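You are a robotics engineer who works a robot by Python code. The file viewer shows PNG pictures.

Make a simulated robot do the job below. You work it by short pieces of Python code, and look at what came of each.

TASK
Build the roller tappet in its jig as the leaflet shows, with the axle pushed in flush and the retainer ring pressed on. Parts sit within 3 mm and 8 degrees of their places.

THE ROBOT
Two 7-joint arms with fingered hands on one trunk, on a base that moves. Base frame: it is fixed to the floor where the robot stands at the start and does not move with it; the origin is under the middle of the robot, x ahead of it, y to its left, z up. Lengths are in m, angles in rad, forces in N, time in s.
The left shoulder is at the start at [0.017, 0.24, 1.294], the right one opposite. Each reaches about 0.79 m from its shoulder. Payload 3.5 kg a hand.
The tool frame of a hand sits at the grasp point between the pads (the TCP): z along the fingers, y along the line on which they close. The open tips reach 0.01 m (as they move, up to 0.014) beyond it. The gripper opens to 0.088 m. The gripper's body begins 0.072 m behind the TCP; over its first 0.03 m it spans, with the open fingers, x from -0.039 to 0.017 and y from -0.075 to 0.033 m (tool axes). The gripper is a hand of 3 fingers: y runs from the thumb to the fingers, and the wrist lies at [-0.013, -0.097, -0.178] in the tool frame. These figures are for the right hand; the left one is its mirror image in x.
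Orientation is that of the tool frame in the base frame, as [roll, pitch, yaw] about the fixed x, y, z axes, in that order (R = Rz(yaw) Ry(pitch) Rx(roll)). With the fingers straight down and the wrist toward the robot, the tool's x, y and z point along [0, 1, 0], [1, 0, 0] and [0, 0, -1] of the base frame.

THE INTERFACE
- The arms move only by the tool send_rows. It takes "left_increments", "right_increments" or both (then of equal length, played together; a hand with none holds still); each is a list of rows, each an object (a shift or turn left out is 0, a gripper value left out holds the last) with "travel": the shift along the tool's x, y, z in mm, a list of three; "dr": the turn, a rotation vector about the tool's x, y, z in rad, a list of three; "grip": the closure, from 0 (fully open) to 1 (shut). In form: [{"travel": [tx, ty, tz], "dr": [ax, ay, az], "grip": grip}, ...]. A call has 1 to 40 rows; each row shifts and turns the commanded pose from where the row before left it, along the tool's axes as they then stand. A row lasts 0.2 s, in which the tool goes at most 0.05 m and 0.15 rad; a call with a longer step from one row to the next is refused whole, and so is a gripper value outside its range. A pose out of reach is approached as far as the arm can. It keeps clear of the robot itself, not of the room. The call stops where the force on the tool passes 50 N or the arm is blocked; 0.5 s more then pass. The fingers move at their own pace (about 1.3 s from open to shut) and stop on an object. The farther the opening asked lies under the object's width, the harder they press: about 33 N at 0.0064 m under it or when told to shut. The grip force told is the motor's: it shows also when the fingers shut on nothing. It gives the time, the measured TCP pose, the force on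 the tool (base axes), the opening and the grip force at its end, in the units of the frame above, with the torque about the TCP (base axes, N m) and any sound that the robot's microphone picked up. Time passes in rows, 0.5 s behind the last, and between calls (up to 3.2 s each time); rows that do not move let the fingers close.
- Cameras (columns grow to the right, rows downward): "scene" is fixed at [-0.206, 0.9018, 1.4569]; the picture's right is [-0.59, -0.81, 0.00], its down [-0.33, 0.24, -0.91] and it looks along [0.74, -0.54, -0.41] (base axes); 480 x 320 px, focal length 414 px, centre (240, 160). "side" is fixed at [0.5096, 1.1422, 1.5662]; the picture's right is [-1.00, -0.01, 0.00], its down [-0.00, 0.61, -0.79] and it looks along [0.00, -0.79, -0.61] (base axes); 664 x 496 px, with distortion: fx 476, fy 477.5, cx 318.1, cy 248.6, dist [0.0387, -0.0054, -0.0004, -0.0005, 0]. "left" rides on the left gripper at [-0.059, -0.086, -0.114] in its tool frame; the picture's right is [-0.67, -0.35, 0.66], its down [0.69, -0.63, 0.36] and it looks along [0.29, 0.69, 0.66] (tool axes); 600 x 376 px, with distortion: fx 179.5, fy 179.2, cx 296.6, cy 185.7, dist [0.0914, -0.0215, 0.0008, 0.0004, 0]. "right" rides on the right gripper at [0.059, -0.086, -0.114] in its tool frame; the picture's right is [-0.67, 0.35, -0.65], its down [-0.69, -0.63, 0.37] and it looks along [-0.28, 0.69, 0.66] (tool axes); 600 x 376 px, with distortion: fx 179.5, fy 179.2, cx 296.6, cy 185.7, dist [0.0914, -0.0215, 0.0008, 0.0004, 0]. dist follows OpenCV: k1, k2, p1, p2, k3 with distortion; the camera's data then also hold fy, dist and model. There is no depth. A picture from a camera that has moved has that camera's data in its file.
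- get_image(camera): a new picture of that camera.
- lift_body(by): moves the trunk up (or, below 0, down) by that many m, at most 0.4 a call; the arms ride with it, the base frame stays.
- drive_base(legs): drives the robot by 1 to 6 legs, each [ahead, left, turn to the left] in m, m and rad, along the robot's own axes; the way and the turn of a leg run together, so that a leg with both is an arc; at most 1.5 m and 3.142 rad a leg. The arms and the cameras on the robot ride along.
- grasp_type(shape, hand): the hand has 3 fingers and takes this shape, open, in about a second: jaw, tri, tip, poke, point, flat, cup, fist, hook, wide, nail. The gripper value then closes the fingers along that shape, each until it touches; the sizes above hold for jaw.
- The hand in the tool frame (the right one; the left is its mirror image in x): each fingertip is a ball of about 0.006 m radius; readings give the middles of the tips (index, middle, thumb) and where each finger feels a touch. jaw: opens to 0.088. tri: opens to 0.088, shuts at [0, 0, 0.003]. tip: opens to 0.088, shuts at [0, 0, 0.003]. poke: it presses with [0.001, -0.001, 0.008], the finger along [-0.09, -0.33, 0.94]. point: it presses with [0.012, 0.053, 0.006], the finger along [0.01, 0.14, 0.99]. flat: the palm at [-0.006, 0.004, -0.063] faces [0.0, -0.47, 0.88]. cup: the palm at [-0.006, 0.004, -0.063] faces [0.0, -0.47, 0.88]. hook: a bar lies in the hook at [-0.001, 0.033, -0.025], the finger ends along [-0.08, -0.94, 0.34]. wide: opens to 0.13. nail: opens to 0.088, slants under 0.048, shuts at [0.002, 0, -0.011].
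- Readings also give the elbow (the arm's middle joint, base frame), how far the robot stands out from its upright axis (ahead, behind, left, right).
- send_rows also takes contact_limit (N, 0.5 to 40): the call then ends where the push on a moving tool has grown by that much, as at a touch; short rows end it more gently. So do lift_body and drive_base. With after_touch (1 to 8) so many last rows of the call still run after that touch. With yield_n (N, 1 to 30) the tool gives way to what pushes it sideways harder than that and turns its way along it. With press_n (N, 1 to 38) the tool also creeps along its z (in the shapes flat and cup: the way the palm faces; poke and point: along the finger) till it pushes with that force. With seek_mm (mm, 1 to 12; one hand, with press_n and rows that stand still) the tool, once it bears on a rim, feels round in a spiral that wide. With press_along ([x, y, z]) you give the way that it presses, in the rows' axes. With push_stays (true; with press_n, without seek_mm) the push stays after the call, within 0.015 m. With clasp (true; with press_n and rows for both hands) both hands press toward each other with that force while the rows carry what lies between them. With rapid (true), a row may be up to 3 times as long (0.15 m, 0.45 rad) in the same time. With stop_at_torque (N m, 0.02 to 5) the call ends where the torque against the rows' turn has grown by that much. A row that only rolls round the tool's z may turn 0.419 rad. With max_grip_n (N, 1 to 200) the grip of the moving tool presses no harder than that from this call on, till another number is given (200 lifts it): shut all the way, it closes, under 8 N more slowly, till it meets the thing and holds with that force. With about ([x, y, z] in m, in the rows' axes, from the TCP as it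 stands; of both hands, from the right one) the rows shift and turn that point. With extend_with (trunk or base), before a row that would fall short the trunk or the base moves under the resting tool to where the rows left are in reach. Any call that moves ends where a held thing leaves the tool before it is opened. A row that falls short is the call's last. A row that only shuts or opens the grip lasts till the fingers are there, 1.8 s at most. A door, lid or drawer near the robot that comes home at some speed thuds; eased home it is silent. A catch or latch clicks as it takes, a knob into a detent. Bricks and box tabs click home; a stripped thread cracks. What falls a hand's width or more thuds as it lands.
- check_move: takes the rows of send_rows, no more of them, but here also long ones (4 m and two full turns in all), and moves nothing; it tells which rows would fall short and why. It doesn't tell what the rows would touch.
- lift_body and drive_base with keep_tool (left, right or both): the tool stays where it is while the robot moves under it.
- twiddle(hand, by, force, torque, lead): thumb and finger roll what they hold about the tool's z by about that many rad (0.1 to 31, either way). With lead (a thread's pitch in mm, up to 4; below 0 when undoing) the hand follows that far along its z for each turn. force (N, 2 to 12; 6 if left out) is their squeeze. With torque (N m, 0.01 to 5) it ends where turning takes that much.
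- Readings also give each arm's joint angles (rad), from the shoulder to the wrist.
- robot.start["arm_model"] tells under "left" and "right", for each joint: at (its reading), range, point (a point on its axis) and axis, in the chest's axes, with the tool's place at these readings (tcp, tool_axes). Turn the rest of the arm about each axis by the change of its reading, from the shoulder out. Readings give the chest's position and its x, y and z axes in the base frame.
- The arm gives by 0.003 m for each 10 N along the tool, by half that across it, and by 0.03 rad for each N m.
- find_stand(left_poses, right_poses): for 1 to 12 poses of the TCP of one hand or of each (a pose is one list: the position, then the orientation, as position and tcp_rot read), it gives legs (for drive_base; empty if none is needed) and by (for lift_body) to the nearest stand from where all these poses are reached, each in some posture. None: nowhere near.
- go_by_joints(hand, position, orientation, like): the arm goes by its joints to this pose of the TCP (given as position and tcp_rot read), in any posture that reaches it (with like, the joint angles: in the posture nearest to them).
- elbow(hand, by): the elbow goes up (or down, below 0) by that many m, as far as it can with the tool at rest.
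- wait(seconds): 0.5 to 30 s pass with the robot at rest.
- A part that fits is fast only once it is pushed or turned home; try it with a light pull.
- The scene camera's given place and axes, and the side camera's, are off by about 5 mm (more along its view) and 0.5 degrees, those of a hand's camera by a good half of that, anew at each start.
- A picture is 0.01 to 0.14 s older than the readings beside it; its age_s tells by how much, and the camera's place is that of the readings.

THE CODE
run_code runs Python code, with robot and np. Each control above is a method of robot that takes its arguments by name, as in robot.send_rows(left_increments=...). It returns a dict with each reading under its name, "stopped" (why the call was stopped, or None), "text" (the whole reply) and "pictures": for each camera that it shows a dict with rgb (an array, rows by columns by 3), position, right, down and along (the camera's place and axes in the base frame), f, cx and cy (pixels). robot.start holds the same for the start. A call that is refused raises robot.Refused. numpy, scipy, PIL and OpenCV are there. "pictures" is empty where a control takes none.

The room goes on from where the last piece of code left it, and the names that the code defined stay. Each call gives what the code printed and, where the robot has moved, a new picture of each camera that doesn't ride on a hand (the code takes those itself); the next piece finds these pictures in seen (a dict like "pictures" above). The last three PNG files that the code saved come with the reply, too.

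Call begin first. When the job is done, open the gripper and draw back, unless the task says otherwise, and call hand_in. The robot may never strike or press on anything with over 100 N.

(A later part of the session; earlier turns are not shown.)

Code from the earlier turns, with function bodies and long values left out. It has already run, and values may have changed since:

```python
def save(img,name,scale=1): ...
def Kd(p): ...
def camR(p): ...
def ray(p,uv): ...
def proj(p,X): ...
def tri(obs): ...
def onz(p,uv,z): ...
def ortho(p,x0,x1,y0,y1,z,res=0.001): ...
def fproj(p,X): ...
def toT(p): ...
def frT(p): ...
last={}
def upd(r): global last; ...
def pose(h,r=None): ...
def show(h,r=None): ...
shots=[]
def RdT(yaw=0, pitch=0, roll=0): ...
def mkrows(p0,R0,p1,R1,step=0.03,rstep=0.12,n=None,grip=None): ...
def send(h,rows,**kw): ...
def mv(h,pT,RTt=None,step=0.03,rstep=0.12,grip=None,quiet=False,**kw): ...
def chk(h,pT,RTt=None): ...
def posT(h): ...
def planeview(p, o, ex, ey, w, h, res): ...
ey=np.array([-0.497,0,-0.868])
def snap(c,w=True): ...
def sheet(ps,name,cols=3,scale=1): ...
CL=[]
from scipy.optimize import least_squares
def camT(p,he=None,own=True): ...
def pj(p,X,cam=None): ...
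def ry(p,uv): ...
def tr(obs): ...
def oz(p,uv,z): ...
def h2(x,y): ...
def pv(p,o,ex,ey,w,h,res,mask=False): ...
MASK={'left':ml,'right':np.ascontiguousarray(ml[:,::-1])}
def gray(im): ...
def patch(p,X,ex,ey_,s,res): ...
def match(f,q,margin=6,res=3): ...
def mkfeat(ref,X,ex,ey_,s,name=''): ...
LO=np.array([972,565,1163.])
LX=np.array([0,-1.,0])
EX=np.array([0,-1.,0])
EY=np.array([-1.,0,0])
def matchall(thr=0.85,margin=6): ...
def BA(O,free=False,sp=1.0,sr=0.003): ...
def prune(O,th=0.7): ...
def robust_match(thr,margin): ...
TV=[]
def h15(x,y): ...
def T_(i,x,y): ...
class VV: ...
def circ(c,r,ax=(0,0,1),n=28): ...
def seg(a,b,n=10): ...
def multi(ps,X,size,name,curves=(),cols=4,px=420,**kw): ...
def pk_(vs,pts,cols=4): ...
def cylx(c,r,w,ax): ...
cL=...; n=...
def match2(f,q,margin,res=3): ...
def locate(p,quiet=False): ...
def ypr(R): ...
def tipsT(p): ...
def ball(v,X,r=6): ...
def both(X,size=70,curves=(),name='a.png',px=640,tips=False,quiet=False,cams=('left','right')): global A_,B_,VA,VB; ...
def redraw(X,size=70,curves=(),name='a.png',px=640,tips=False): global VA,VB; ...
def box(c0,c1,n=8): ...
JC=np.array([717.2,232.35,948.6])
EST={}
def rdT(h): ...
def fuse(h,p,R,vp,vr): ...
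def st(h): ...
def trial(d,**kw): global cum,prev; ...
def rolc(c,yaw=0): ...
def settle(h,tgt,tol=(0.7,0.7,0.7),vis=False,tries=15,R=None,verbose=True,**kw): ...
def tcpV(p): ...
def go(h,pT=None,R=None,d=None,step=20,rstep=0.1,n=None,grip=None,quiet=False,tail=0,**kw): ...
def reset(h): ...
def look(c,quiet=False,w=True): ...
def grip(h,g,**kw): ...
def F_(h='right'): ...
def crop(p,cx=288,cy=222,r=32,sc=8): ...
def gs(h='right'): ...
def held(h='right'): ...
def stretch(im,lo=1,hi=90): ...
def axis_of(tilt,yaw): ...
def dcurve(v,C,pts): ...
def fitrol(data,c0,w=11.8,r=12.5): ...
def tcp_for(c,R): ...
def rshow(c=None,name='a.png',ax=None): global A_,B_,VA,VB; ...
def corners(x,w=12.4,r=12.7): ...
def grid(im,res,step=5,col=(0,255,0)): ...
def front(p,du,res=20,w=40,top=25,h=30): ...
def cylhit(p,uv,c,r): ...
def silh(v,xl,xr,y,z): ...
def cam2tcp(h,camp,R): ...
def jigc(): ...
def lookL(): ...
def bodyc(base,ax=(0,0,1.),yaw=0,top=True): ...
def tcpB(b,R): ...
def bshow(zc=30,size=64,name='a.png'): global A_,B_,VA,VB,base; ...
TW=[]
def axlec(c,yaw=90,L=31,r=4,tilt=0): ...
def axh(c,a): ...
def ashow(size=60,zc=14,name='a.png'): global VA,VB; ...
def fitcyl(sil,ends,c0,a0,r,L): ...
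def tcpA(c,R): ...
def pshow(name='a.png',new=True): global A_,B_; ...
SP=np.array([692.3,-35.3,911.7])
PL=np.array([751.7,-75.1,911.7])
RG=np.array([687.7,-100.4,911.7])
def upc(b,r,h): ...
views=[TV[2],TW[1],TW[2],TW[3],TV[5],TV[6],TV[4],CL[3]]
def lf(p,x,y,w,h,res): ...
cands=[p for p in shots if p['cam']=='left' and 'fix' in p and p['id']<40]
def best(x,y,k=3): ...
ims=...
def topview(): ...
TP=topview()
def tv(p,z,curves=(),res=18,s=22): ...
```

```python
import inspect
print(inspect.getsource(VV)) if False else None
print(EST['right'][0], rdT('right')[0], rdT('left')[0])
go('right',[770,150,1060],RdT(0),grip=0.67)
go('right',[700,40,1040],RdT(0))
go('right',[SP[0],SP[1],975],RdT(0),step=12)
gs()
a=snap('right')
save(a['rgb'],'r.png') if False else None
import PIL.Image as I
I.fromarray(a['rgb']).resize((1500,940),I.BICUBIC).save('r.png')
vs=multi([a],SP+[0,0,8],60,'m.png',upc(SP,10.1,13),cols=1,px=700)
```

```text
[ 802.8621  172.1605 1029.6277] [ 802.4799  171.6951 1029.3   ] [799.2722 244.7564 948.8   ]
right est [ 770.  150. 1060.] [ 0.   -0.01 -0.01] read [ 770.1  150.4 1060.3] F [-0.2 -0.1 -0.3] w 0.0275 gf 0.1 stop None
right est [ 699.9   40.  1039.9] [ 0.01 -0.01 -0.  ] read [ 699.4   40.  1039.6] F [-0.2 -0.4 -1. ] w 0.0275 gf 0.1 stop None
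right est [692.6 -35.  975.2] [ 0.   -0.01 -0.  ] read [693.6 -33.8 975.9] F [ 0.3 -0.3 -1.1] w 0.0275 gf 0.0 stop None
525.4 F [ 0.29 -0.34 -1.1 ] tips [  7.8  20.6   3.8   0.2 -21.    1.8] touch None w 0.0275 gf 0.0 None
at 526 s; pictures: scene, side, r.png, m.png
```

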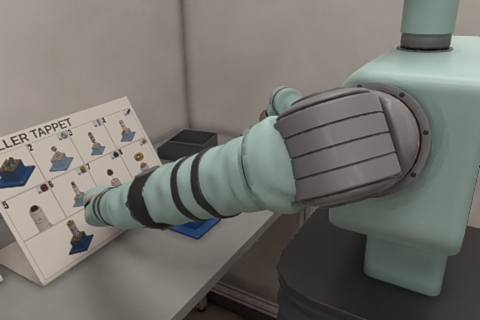

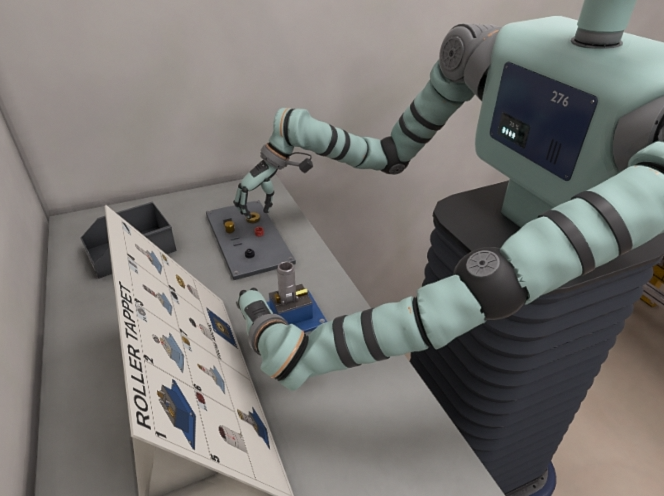

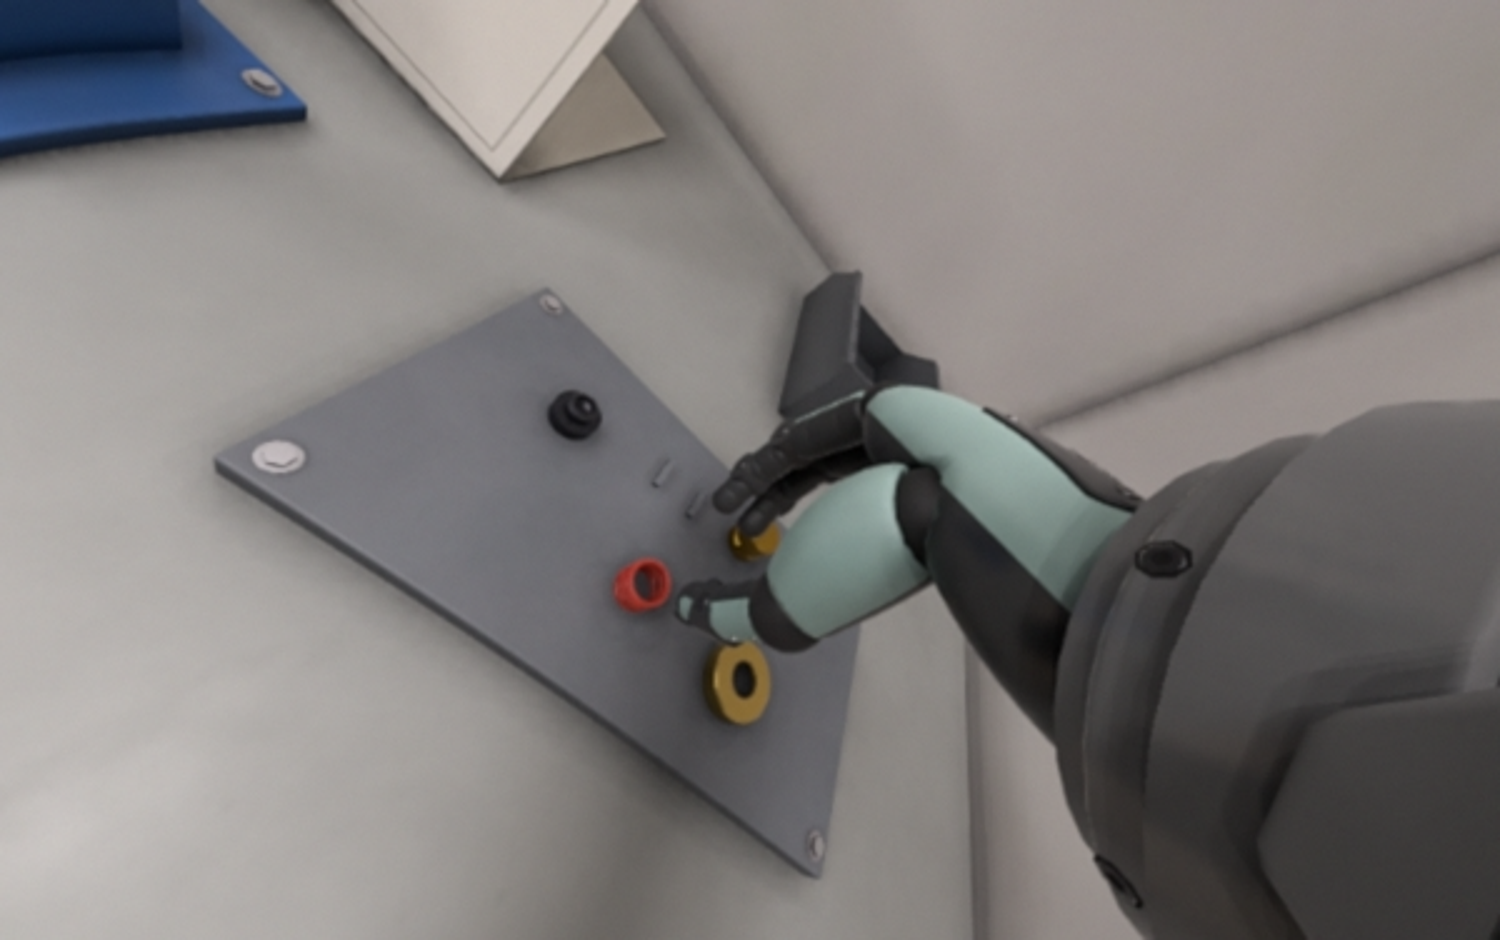

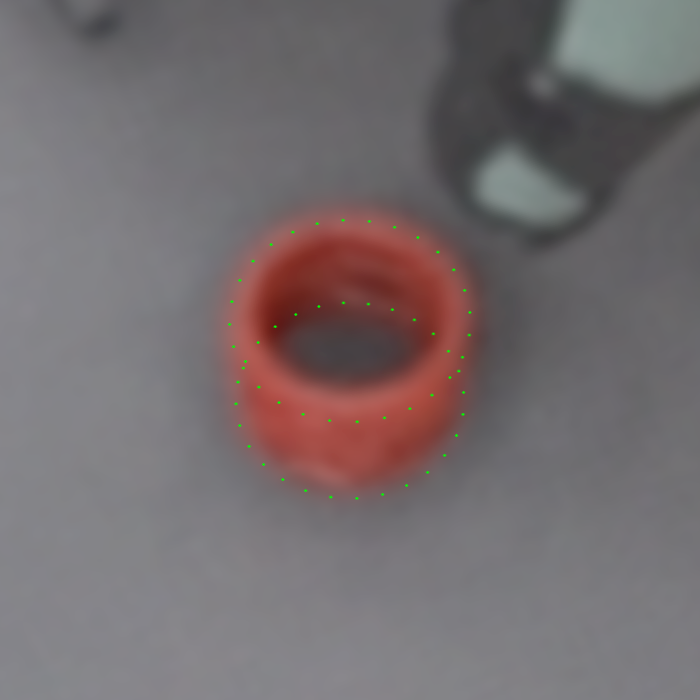

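```python
grip('right',0.62)
tg=SP+[-0.8,0.2,0]
go('right',[tg[0],tg[1],940],RdT(0),step=8,contact_limit=3)
b=snap('right')
print(tipsT(b)-SP)
vs=multi([a,b],SP+[0,0,10],70,'m.png',upc(SP,10.1,13),cols=2,px=700)
```

```text
right est [692.6 -35.  975.2] [ 0.   -0.01 -0.  ] read [693.6 -33.8 975.9] F [0.6 0.6 0.2] w 0.032 gf 0.1 stop None
[('right_fingertips', [[0.0071, 0.0218, 0.0033], [-0.0064, 0.0223, 0.0027], [-0.0003, -0.023, 0.0027]])] []
right est [691.3 -35.  940.2] [ 0.01 -0.   -0.01] read [690.3 -34.5 941.3] F [-0.3 -0.4  0.2] w 0.0322 gf 0.1 stop None
[[ 22.0995   8.0642  24.3019]
 [ 22.6138  -5.4342  24.9255]
 [-24.2978   1.4092  25.6324]]
at 529 s; pictures: scene, side, m.png
```

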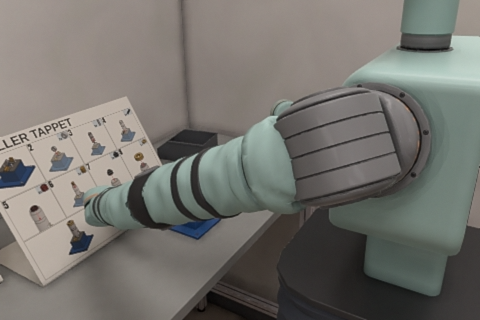

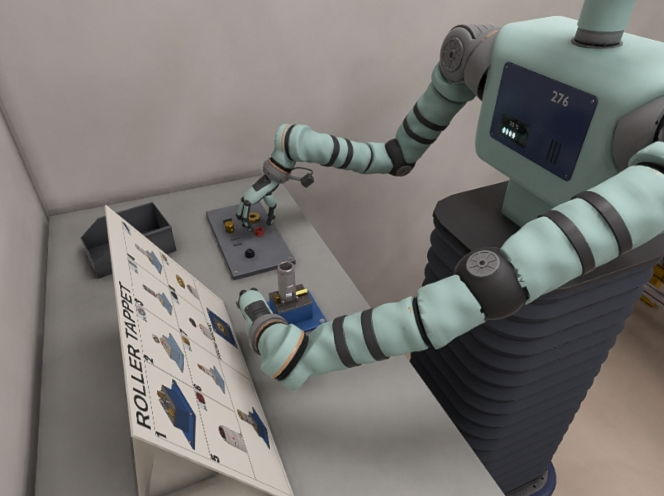

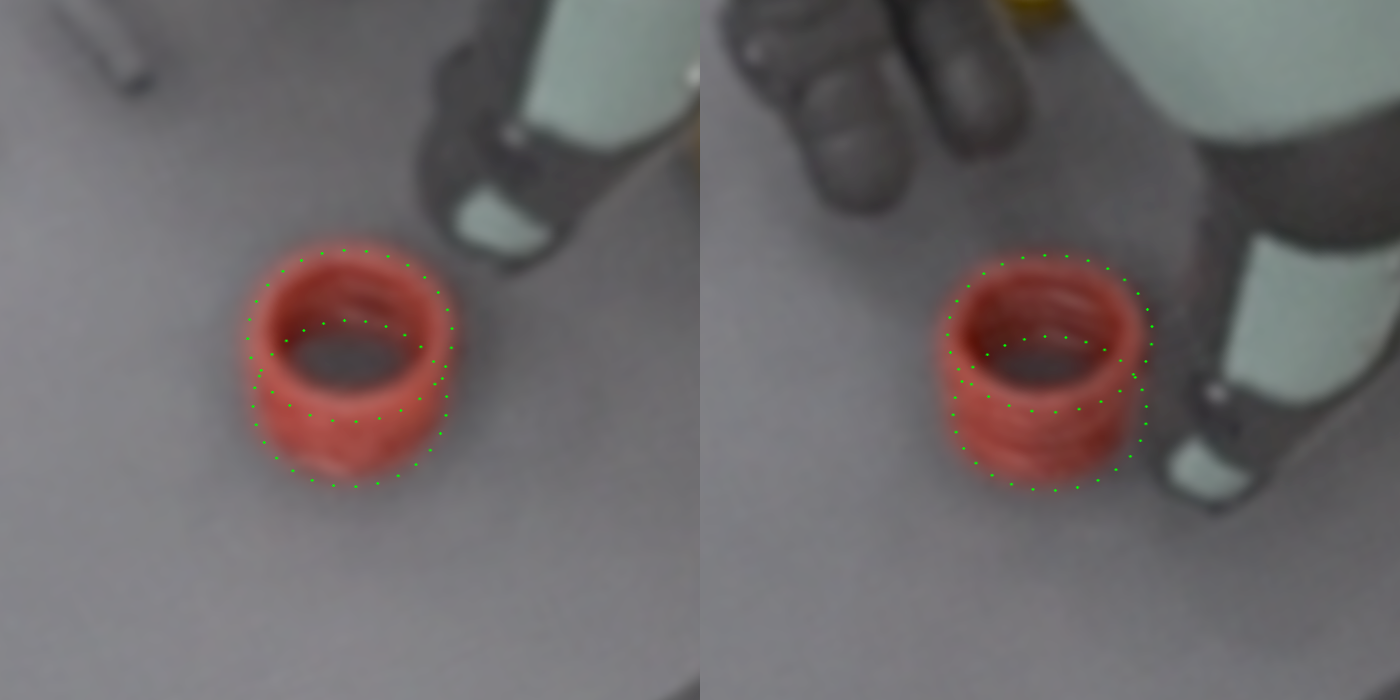

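```python
go('right',[tg[0],tg[1],923],RdT(0),step=4,contact_limit=3)
c=snap('right');print(tipsT(c)-SP)
grip('right',1.0,max_grip_n=5)
send('right',[{},{},{}]);gs()
d=snap('right');print(tipsT(d)-SP)
vs=multi([c,d],SP+[0,0,10],70,'m.png',upc(SP,10.1,13),cols=2,px=700)
```

```text
right est [691.6 -35.3 922.9] [ 0. -0. -0.] read [692.  -36.6 922.4] F [ 0.6 -0.3 -0.5] w 0.0322 gf 0.0 stop None
[[ 21.5458   8.1041   7.6859]
 [ 22.0445  -5.3945   8.3176]
 [-24.8577   1.5067   9.085 ]]
right est [691.6 -35.3 922.9] [ 0. -0. -0.] read [691.9 -36.6 922.7] F [ 0.2  0.5 -0.5] w 0.0123 gf 5.1 stop None
[('right_fingertips', [[0.0072, 0.0102, 0.0038], [-0.0073, 0.0118, 0.0033], [-0.0004, -0.014, 0.0024]]), ('right_touch', [[0.0054, 0.0066, 0.0038], [-0.0041, 0.0095, 0.003], [-0.0003, -0.01, 0.0024]])] []
532.9 F [0.27 0.18 0.47] tips [  7.2  10.2   3.8  -0.4 -14.    2.4] touch [[0.0052, 0.0067, 0.004], [-0.0045, 0.0097, 0.0031], [0.0004, -0.0104, 0.0039]] w 0.0118 gf 4.9 None
[[  9.9667   8.2024   7.3731]
 [ 11.5664  -6.2963   7.9107]
 [-14.2363   0.6038   8.7268]]
at 533 s; pictures: scene, side, m.png
```

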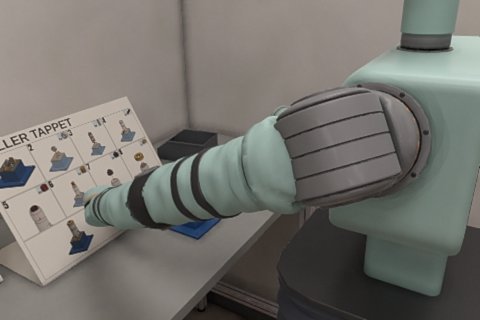

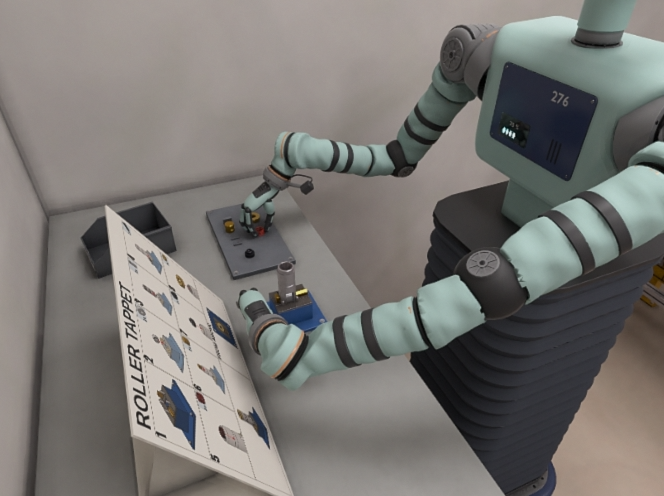

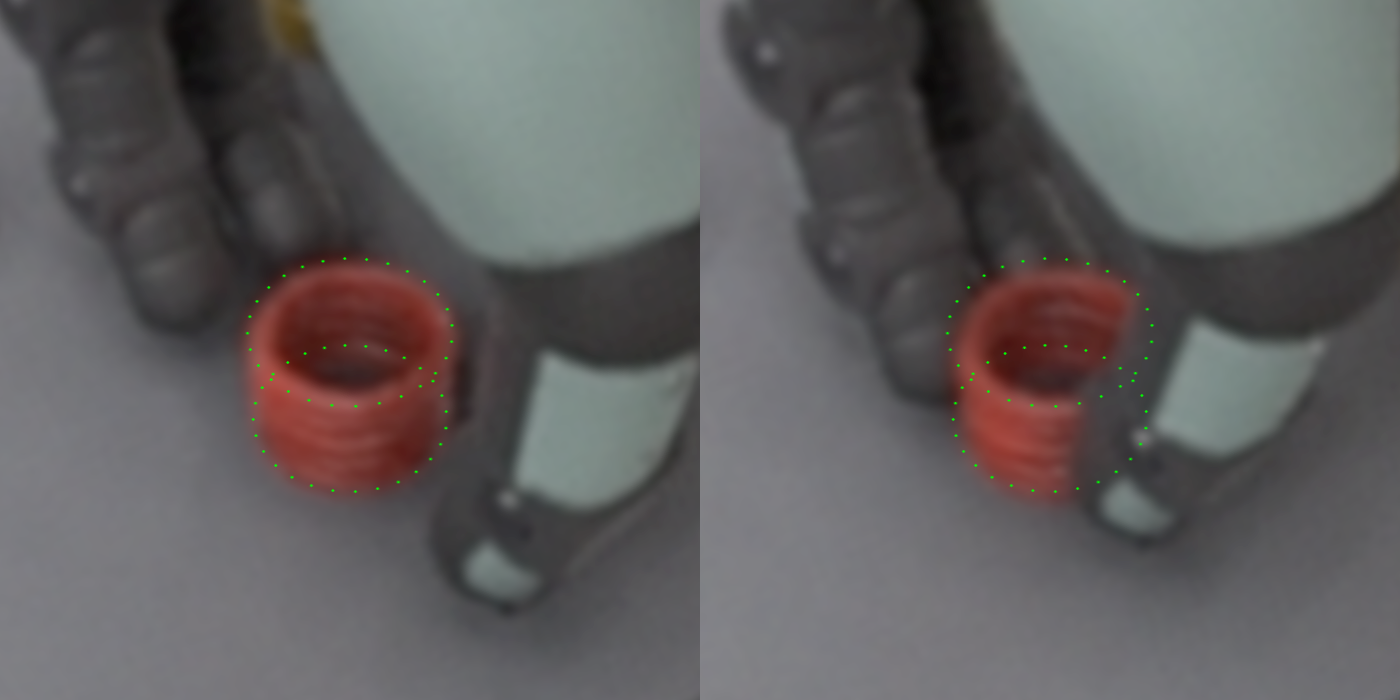

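```python
def circ3(r=None):
    t=np.array(last['right_touch'],float)*1000
    if t.shape!=(3,3): return t
    s=least_squares(lambda x:np.linalg.norm(t[:,:2]-x[:2],axis=1)-(r if r else x[2]),[0,0,10.])
    return s.x.round(2),t[:,2].round(1)
print(circ3())
go('right',d=[0,0,5],step=2.5);gs()
e=snap('right');upd(robot.wait(seconds=3));gs();f=snap('right');print(circ3())
def inhand(p,xyz):
    o,R=tcpV(p);return o+R@np.array(xyz,float)
vs=[VV(p,inhand(p,[0,0,3]),60,600) for p in (d,e,f)]
sheet([v.im for v in vs],'m.png',3)
```

```text
(array([-1.9 , -0.49,  9.89]), array([4. , 3.2, 2.8]))
right est [691.5 -35.2 928.3] [ 0.01 -0.01 -0.01] read [691.  -34.2 930.6] F [-0.6 -0.3 -0.3] w 0.0118 gf 4.5 stop None
534.3 F [-0.56 -0.3  -0.3 ] tips [  7.2  10.2   3.8  -0.4 -14.    2.4] touch [[0.0051, 0.0071, 0.0037], [-0.0053, 0.009, 0.003], [0.0007, -0.0098, 0.0031]] w 0.0118 gf 4.5 None
537.8 F [ 0.09 -0.07  0.08] tips [  7.7   9.6   4.5   0.1 -15.1   2. ] touch [[0.0054, 0.0077, 0.0038], [-0.0046, 0.0094, 0.0023], [-0.0007, -0.0098, 0.0037]] w 0.0115 gf 4.9 None
(array([-2.02, -0.69, 10.06]), array([3.8, 3.8, 2.8]))
at 538 s; pictures: scene, side, m.png
```

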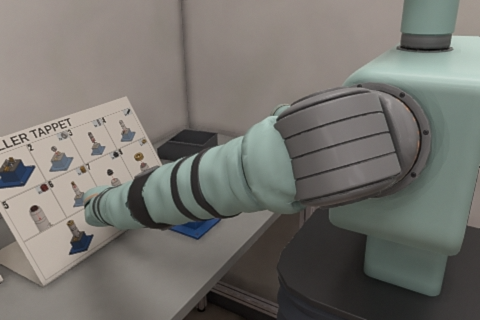

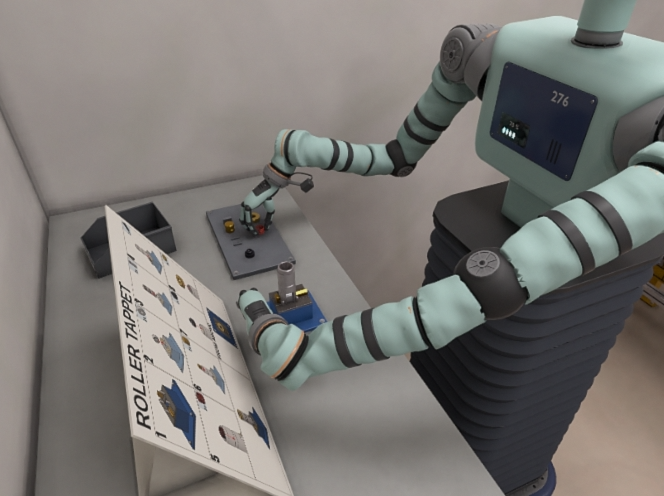

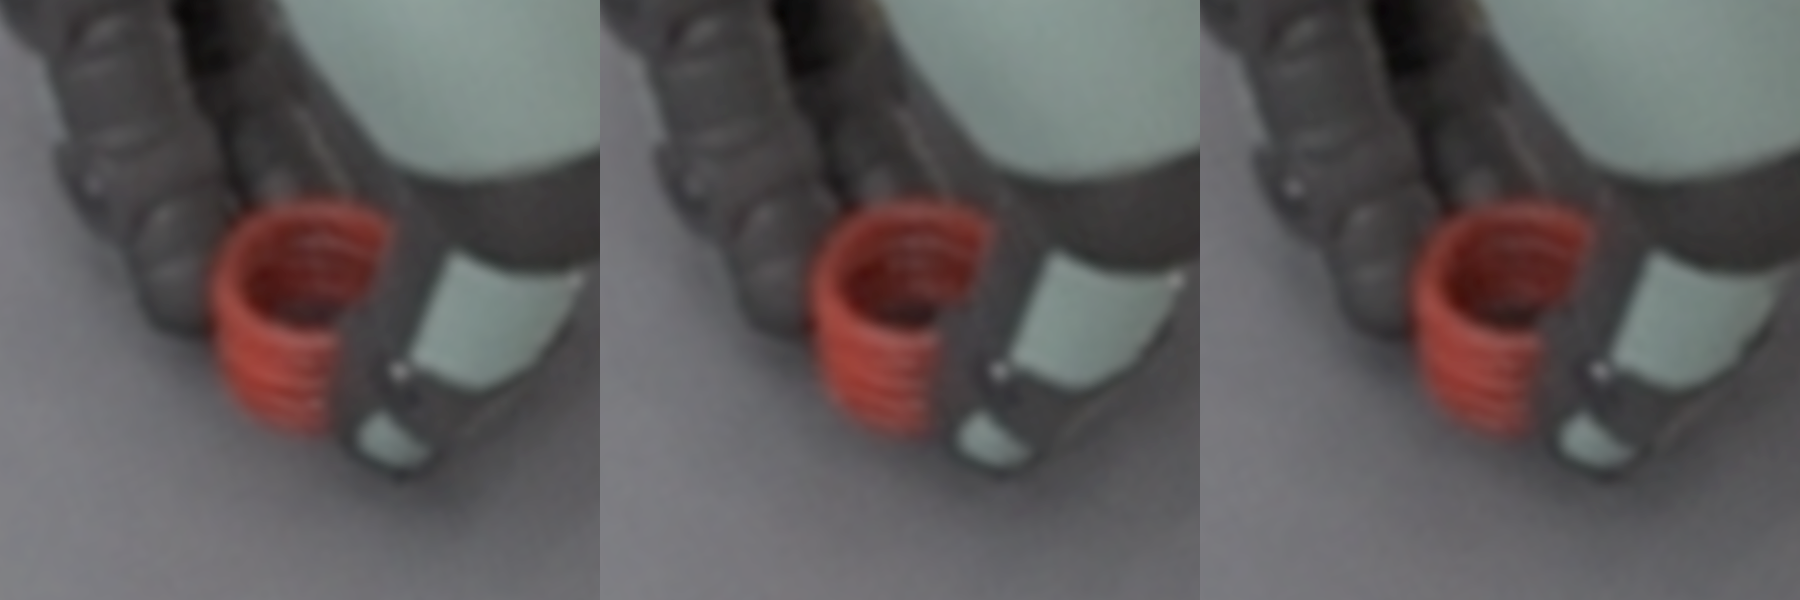

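```python
def carry(pts,step=8,R=None):
    for q in pts:
        r=go('right',q,R,step=step,quiet=True)
        if not held(): print('LOST/STOP at',q,r['stopped']);gs();return False
    gs();return True
ok=carry([[691.5,-35,945],[691.5,40,945],[700,120,945],[712,160,1000],[716,185,1048],[JC[0]+0.5,JC[1]+1.8,1048]])
g=look('right');h=lookL();print(circ3())
TOP=JC+[0,0,77.3]
cur=[circ(TOP,11.25),circ(TOP,13.8)]
v1=VV(g,TOP+[0,0,10],70,800).draw(cur);v2=VV(h,TOP+[0,0,10],70,800).draw(cur)
sheet([v1.im,v2.im],'m.png',2)
```

```text
550.8 F [-0.51  0.33  0.7 ] tips [  8.3   9.3   4.   -0.8 -14.7   1.6] touch [[0.0044, 0.0059, 0.0037], [-0.0052, 0.0088, 0.0033], [0.0001, -0.0094, 0.002]] w 0.0128 gf 5.1 None
locate right 45 shift [-0.23 -0.32  0.51] rot [-1.   0.1  0.2] sd [0.07 0.12 0.15] med px 0.043
  tcpV [ 717.94  233.87 1047.98] ypr [ 0.09 -0.15 -0.18]
left shift [-0.33  0.   -0.32]
(array([-3.3 , -0.9 , 10.24]), array([3.2, 3.6, 2.5]))
at 551 s; pictures: scene, side, m.png
```

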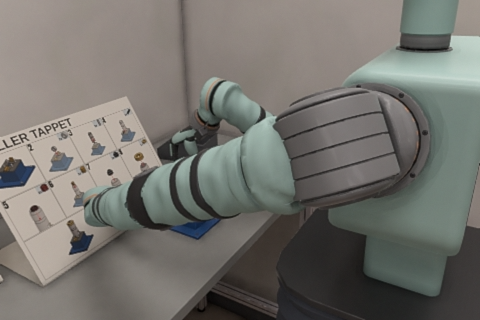

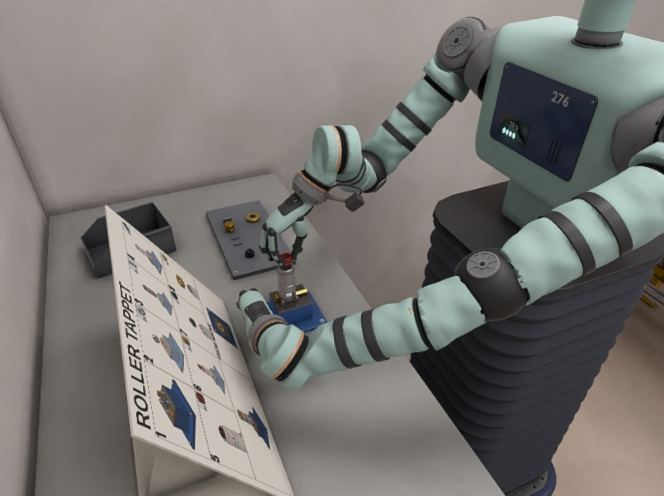

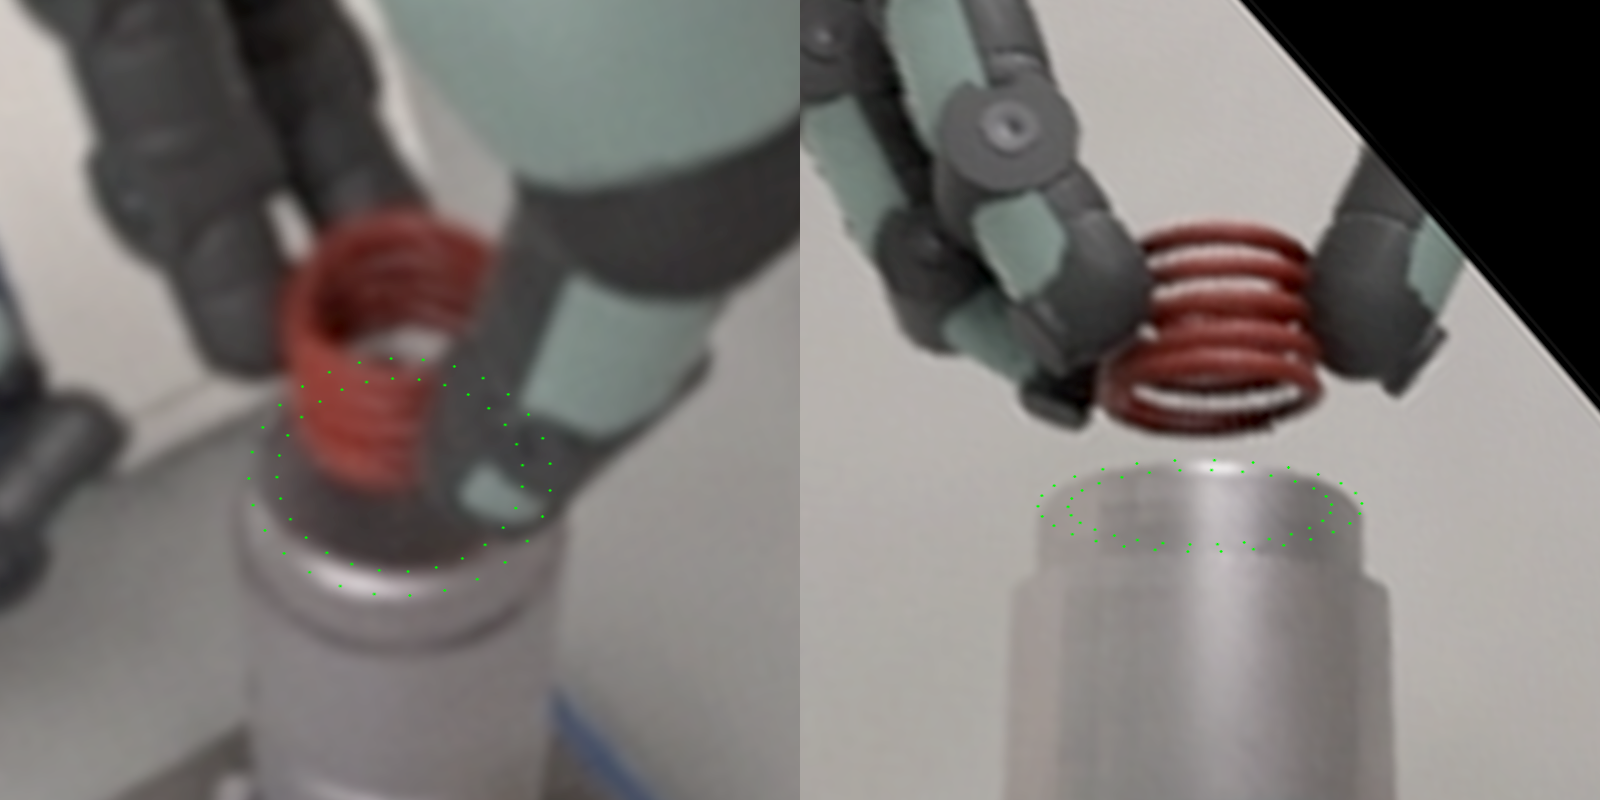

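```python
def two(g,h,cur,X=None,size=50,name='m.png',px=900):
    X=TOP+[0,0,10] if X is None else X
    v1=VV(g,X,size,px).draw(cur);v2=VV(h,X,size,px).draw(cur)
    sheet([v1.im,v2.im],name,2);return v1,v2
b0=TOP+[-1.0,0,10.3]
v1,v2=two(g,h,[circ(TOP,13.8),circ(b0+[0,0,1],10.0),circ(b0+[0,0,12],10.0)])
```

```text
at 551 s; pictures: m.png
```

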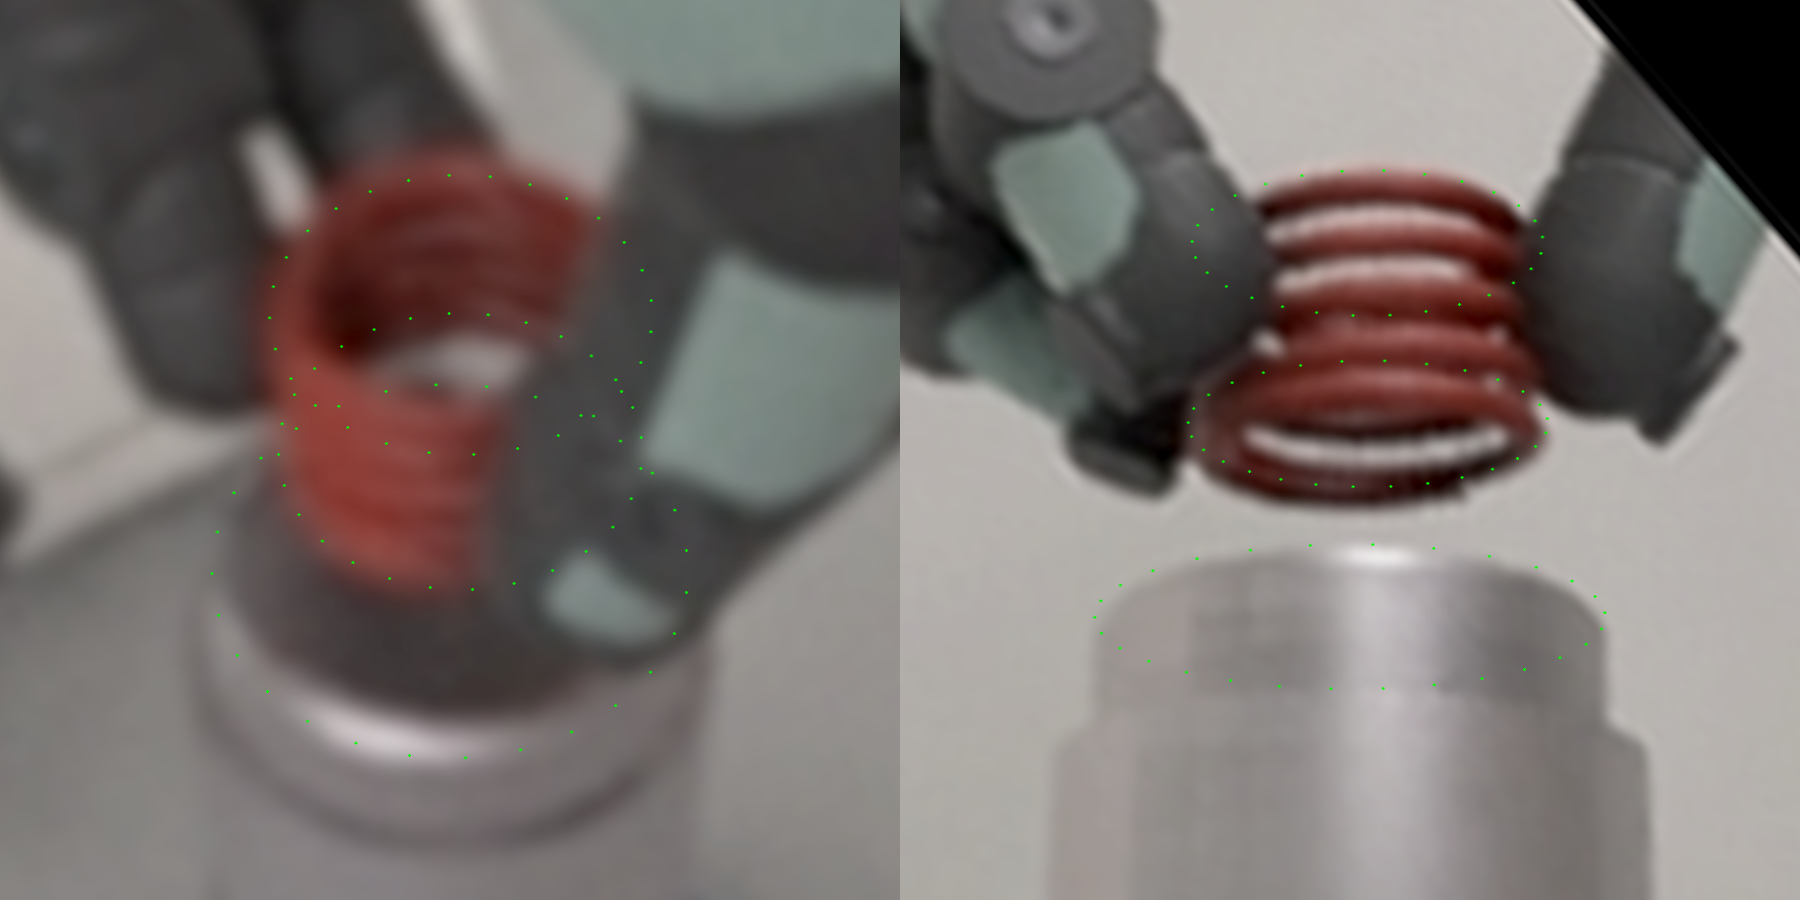

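```python
off=b0-tcpV(g)[0];print(off)
tg=TOP-off+[0,0,2.0]
go('right',tg,RdT(0),step=3,contact_limit=2)
settle('right',tg,(0.3,0.3,0.7),vis=True,R=RdT(0),contact_limit=2)
g=look('right');h=lookL();b1=tcpV(g)[0]+off;print(b1-TOP);gs()
v1,v2=two(g,h,[circ(TOP,13.8),circ(b1+[0,0,1],10.0),circ(b1+[0,0,12],10.0)],X=TOP+[0,0,5])
```

```text
[ -1.7402  -1.5198 -11.7771]
right est [ 718.8  234.  1039.8] [0.   0.   0.01] read [ 717.8  235.6 1041. ] F [-0.   0.2 -0.4] w 0.0112 gf 5.0 stop None
settle 1 err [ 0.15 -0.15  0.48] F [ 0.4  0.7 -0.4]
locate right 42 shift [ 0.66  0.49 -0.55] rot [-0.9  1.5  0.7] sd [0.07 0.12 0.15] med px 0.049
  tcpV [ 719.16  233.74 1040.38] ypr [0.08 0.18 0.28]
left shift [-0.31  0.   -0.31]
[ 0.2226 -0.1269  2.7039]
553.5 F [-0.14 -0.13 -0.28] tips [  8.3   9.3   4.   -0.2 -15.9   2.6] touch [[0.0048, 0.0055, 0.0036], [-0.0041, 0.0091, 0.0027], [0.0004, -0.0097, 0.0035]] w 0.0112 gf 5.0 None
at 553 s; pictures: scene, side, m.png
```

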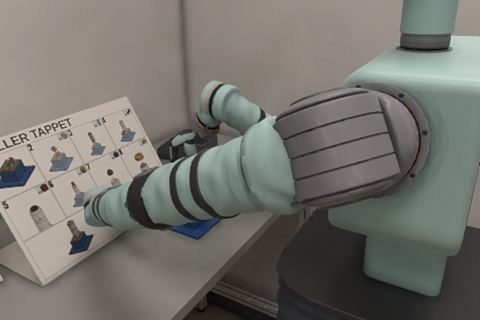

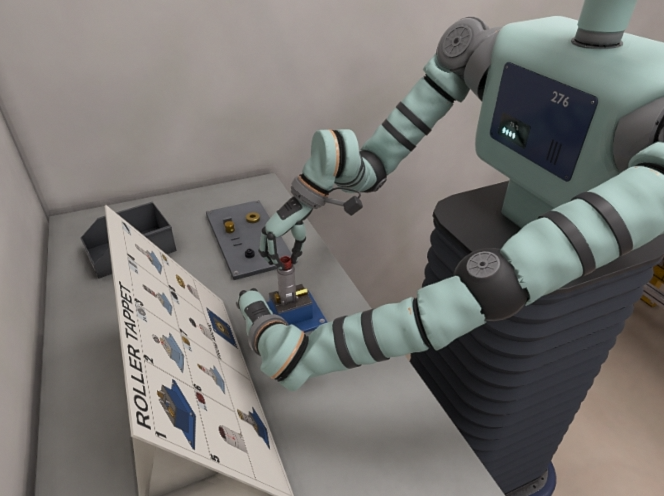

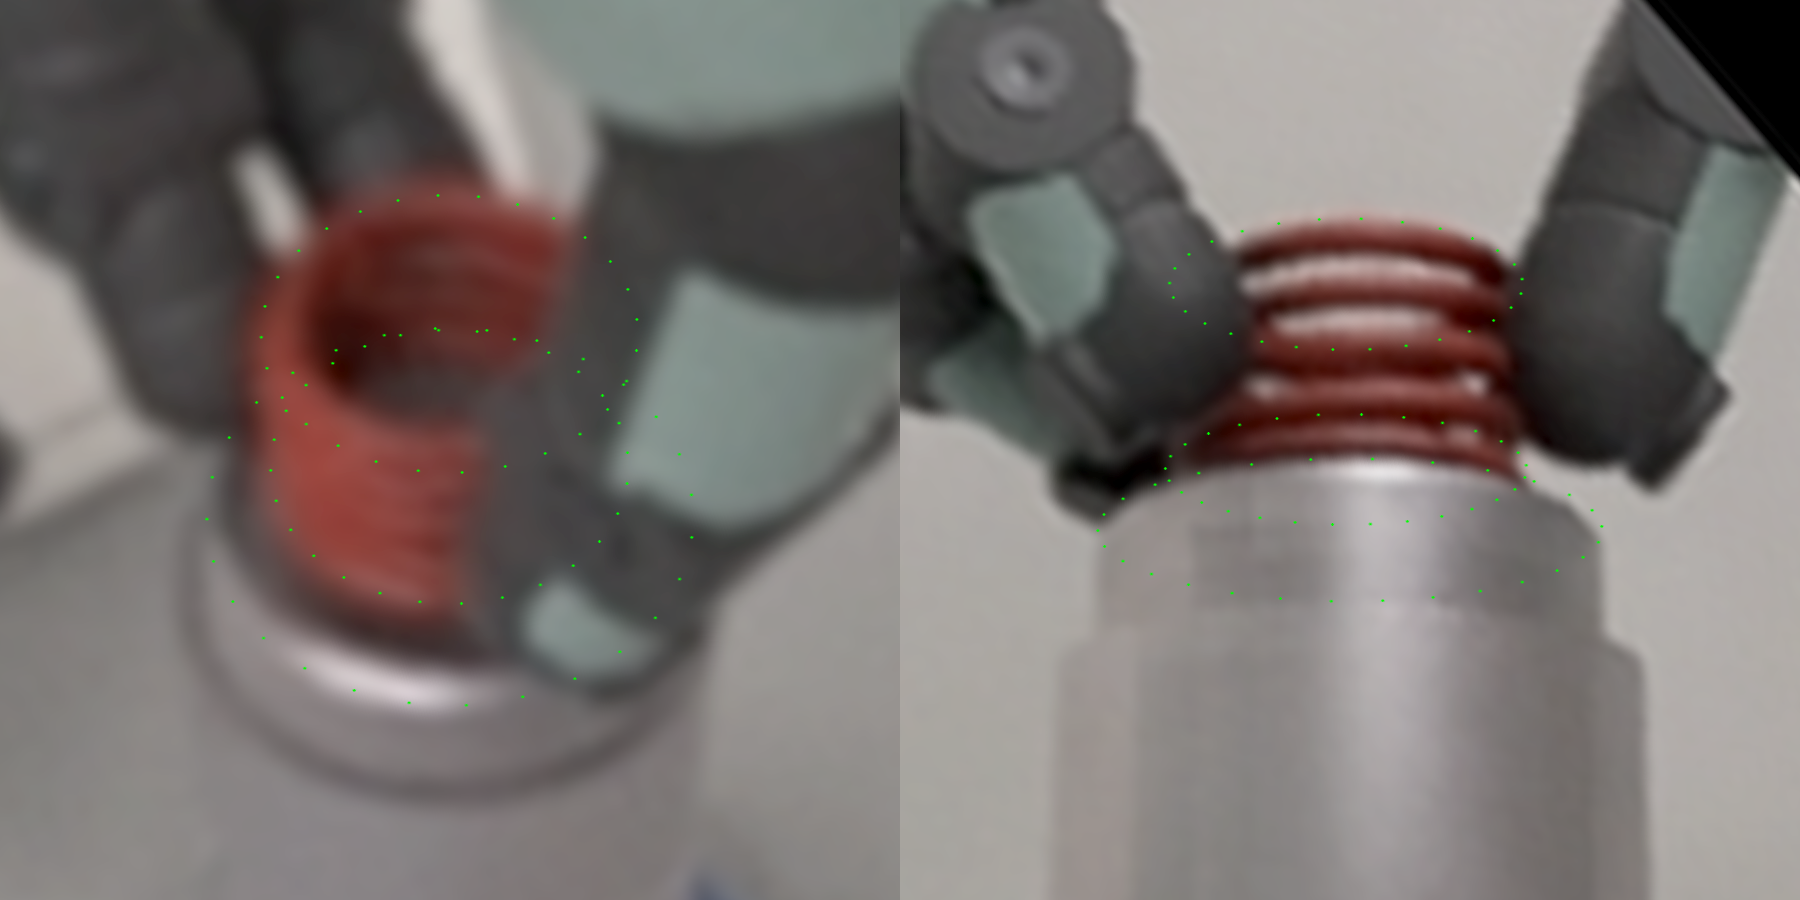

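```python
tg=TOP-off+[0,0,-2.6]
go('right',tg,RdT(0),step=0.8,contact_limit=2)
g=look('right');h=lookL();b1=tcpV(g)[0]+off;print(b1-TOP);gs()
v1,v2=two(g,h,[circ(TOP,13.8),circ(b1+[0,0,12],10.0)],X=TOP+[0,0,5])
```

```text
right est [ 719.5  234.5 1037.4] [ 0.22 -0.03 -0.17] read [ 719.5  234.5 1037.4] F [0.2 0.5 0.7] w 0.0113 gf 5.3 stop stopped in row 5 (right hand): the force on the tool changed by as much as was asked; the commanded pose now lies on the row's line, as far along as the tool got
locate right 41 shift [-0.7  -1.12 -0.78] rot [-0.2  0.3 -0.2] sd [0.07 0.12 0.15] med px 0.036
  tcpV [ 719.9   233.54 1038.16] ypr [ 0.11 -0.   -0.13]
left shift [-0.24  0.   -0.34]
[ 0.9576 -0.3283  0.4872]
555.5 F [ 0.19 -0.11  0.39] tips [  8.3   9.3   4.   -0.2 -15.9   2.6] touch [[0.0052, 0.0063, 0.0047], [-0.0039, 0.0074, 0.0023], [0.0, -0.0115, 0.0028]] w 0.0113 gf 5.4 None
at 556 s; pictures: scene, side, m.png
```

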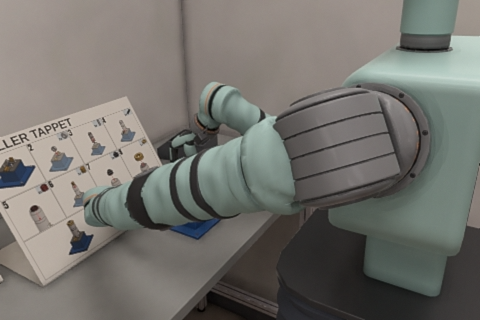

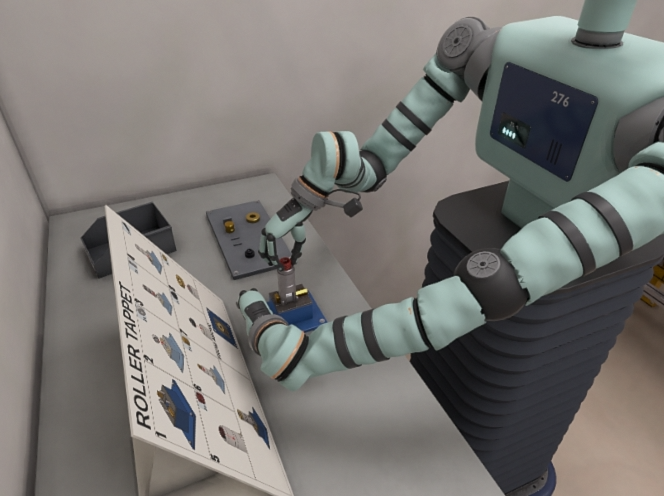

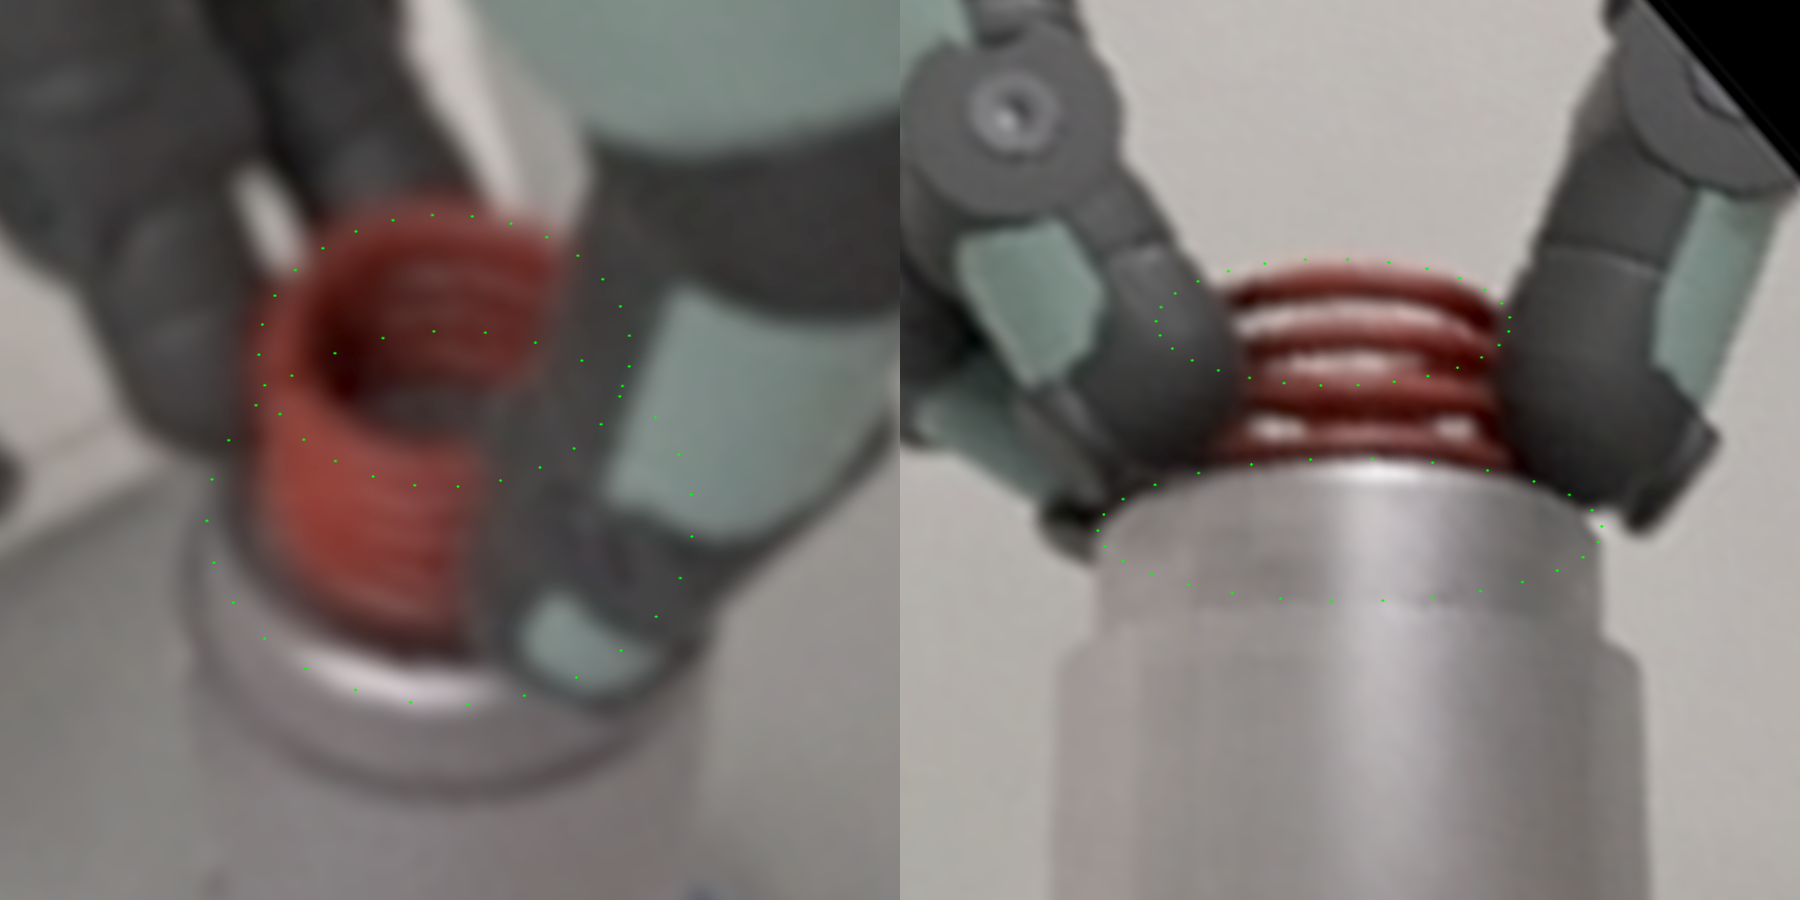

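```python
tg=TOP-off+[0,0,0.5]
go('right',tg,RdT(0),step=0.8,quiet=True)
settle('right',tg,(0.35,0.35,0.7),vis=True,R=RdT(0))
for z in (-0.7,-1.7,-2.6):
    r=go('right',TOP-off+[0,0,z],RdT(0),step=0.6,contact_limit=2.5,quiet=True,tail=2)
    g=look('right',True,False);b1=tcpV(g)[0]+off;print(z,(b1-TOP).round(2),F_(),r['stopped'])
    if r['stopped'] or F_()[2]>1.5: break
h=lookL();gs()
v1,v2=two(g,h,[circ(TOP,13.8),circ(b1+[0,0,12],10.0)],X=TOP+[0,0,5])
```

```text
settle 1 err [ 0.19 -0.23 -0.14] F [0.2 0.4 1.4]
-0.7 [ 0.12 -0.14  0.35] [0.54 0.14 1.77] None
left shift [-0.22  0.   -0.39]
558.2 F [0.54 0.14 1.77] tips [  8.3   9.3   4.   -0.2 -15.9   2.6] touch [[0.005, 0.0079, 0.0065], [-0.004, 0.008, 0.0031], [0.0002, -0.0108, 0.0032]] w 0.0113 gf 5.1 None
at 558 s; pictures: scene, side, m.png
```

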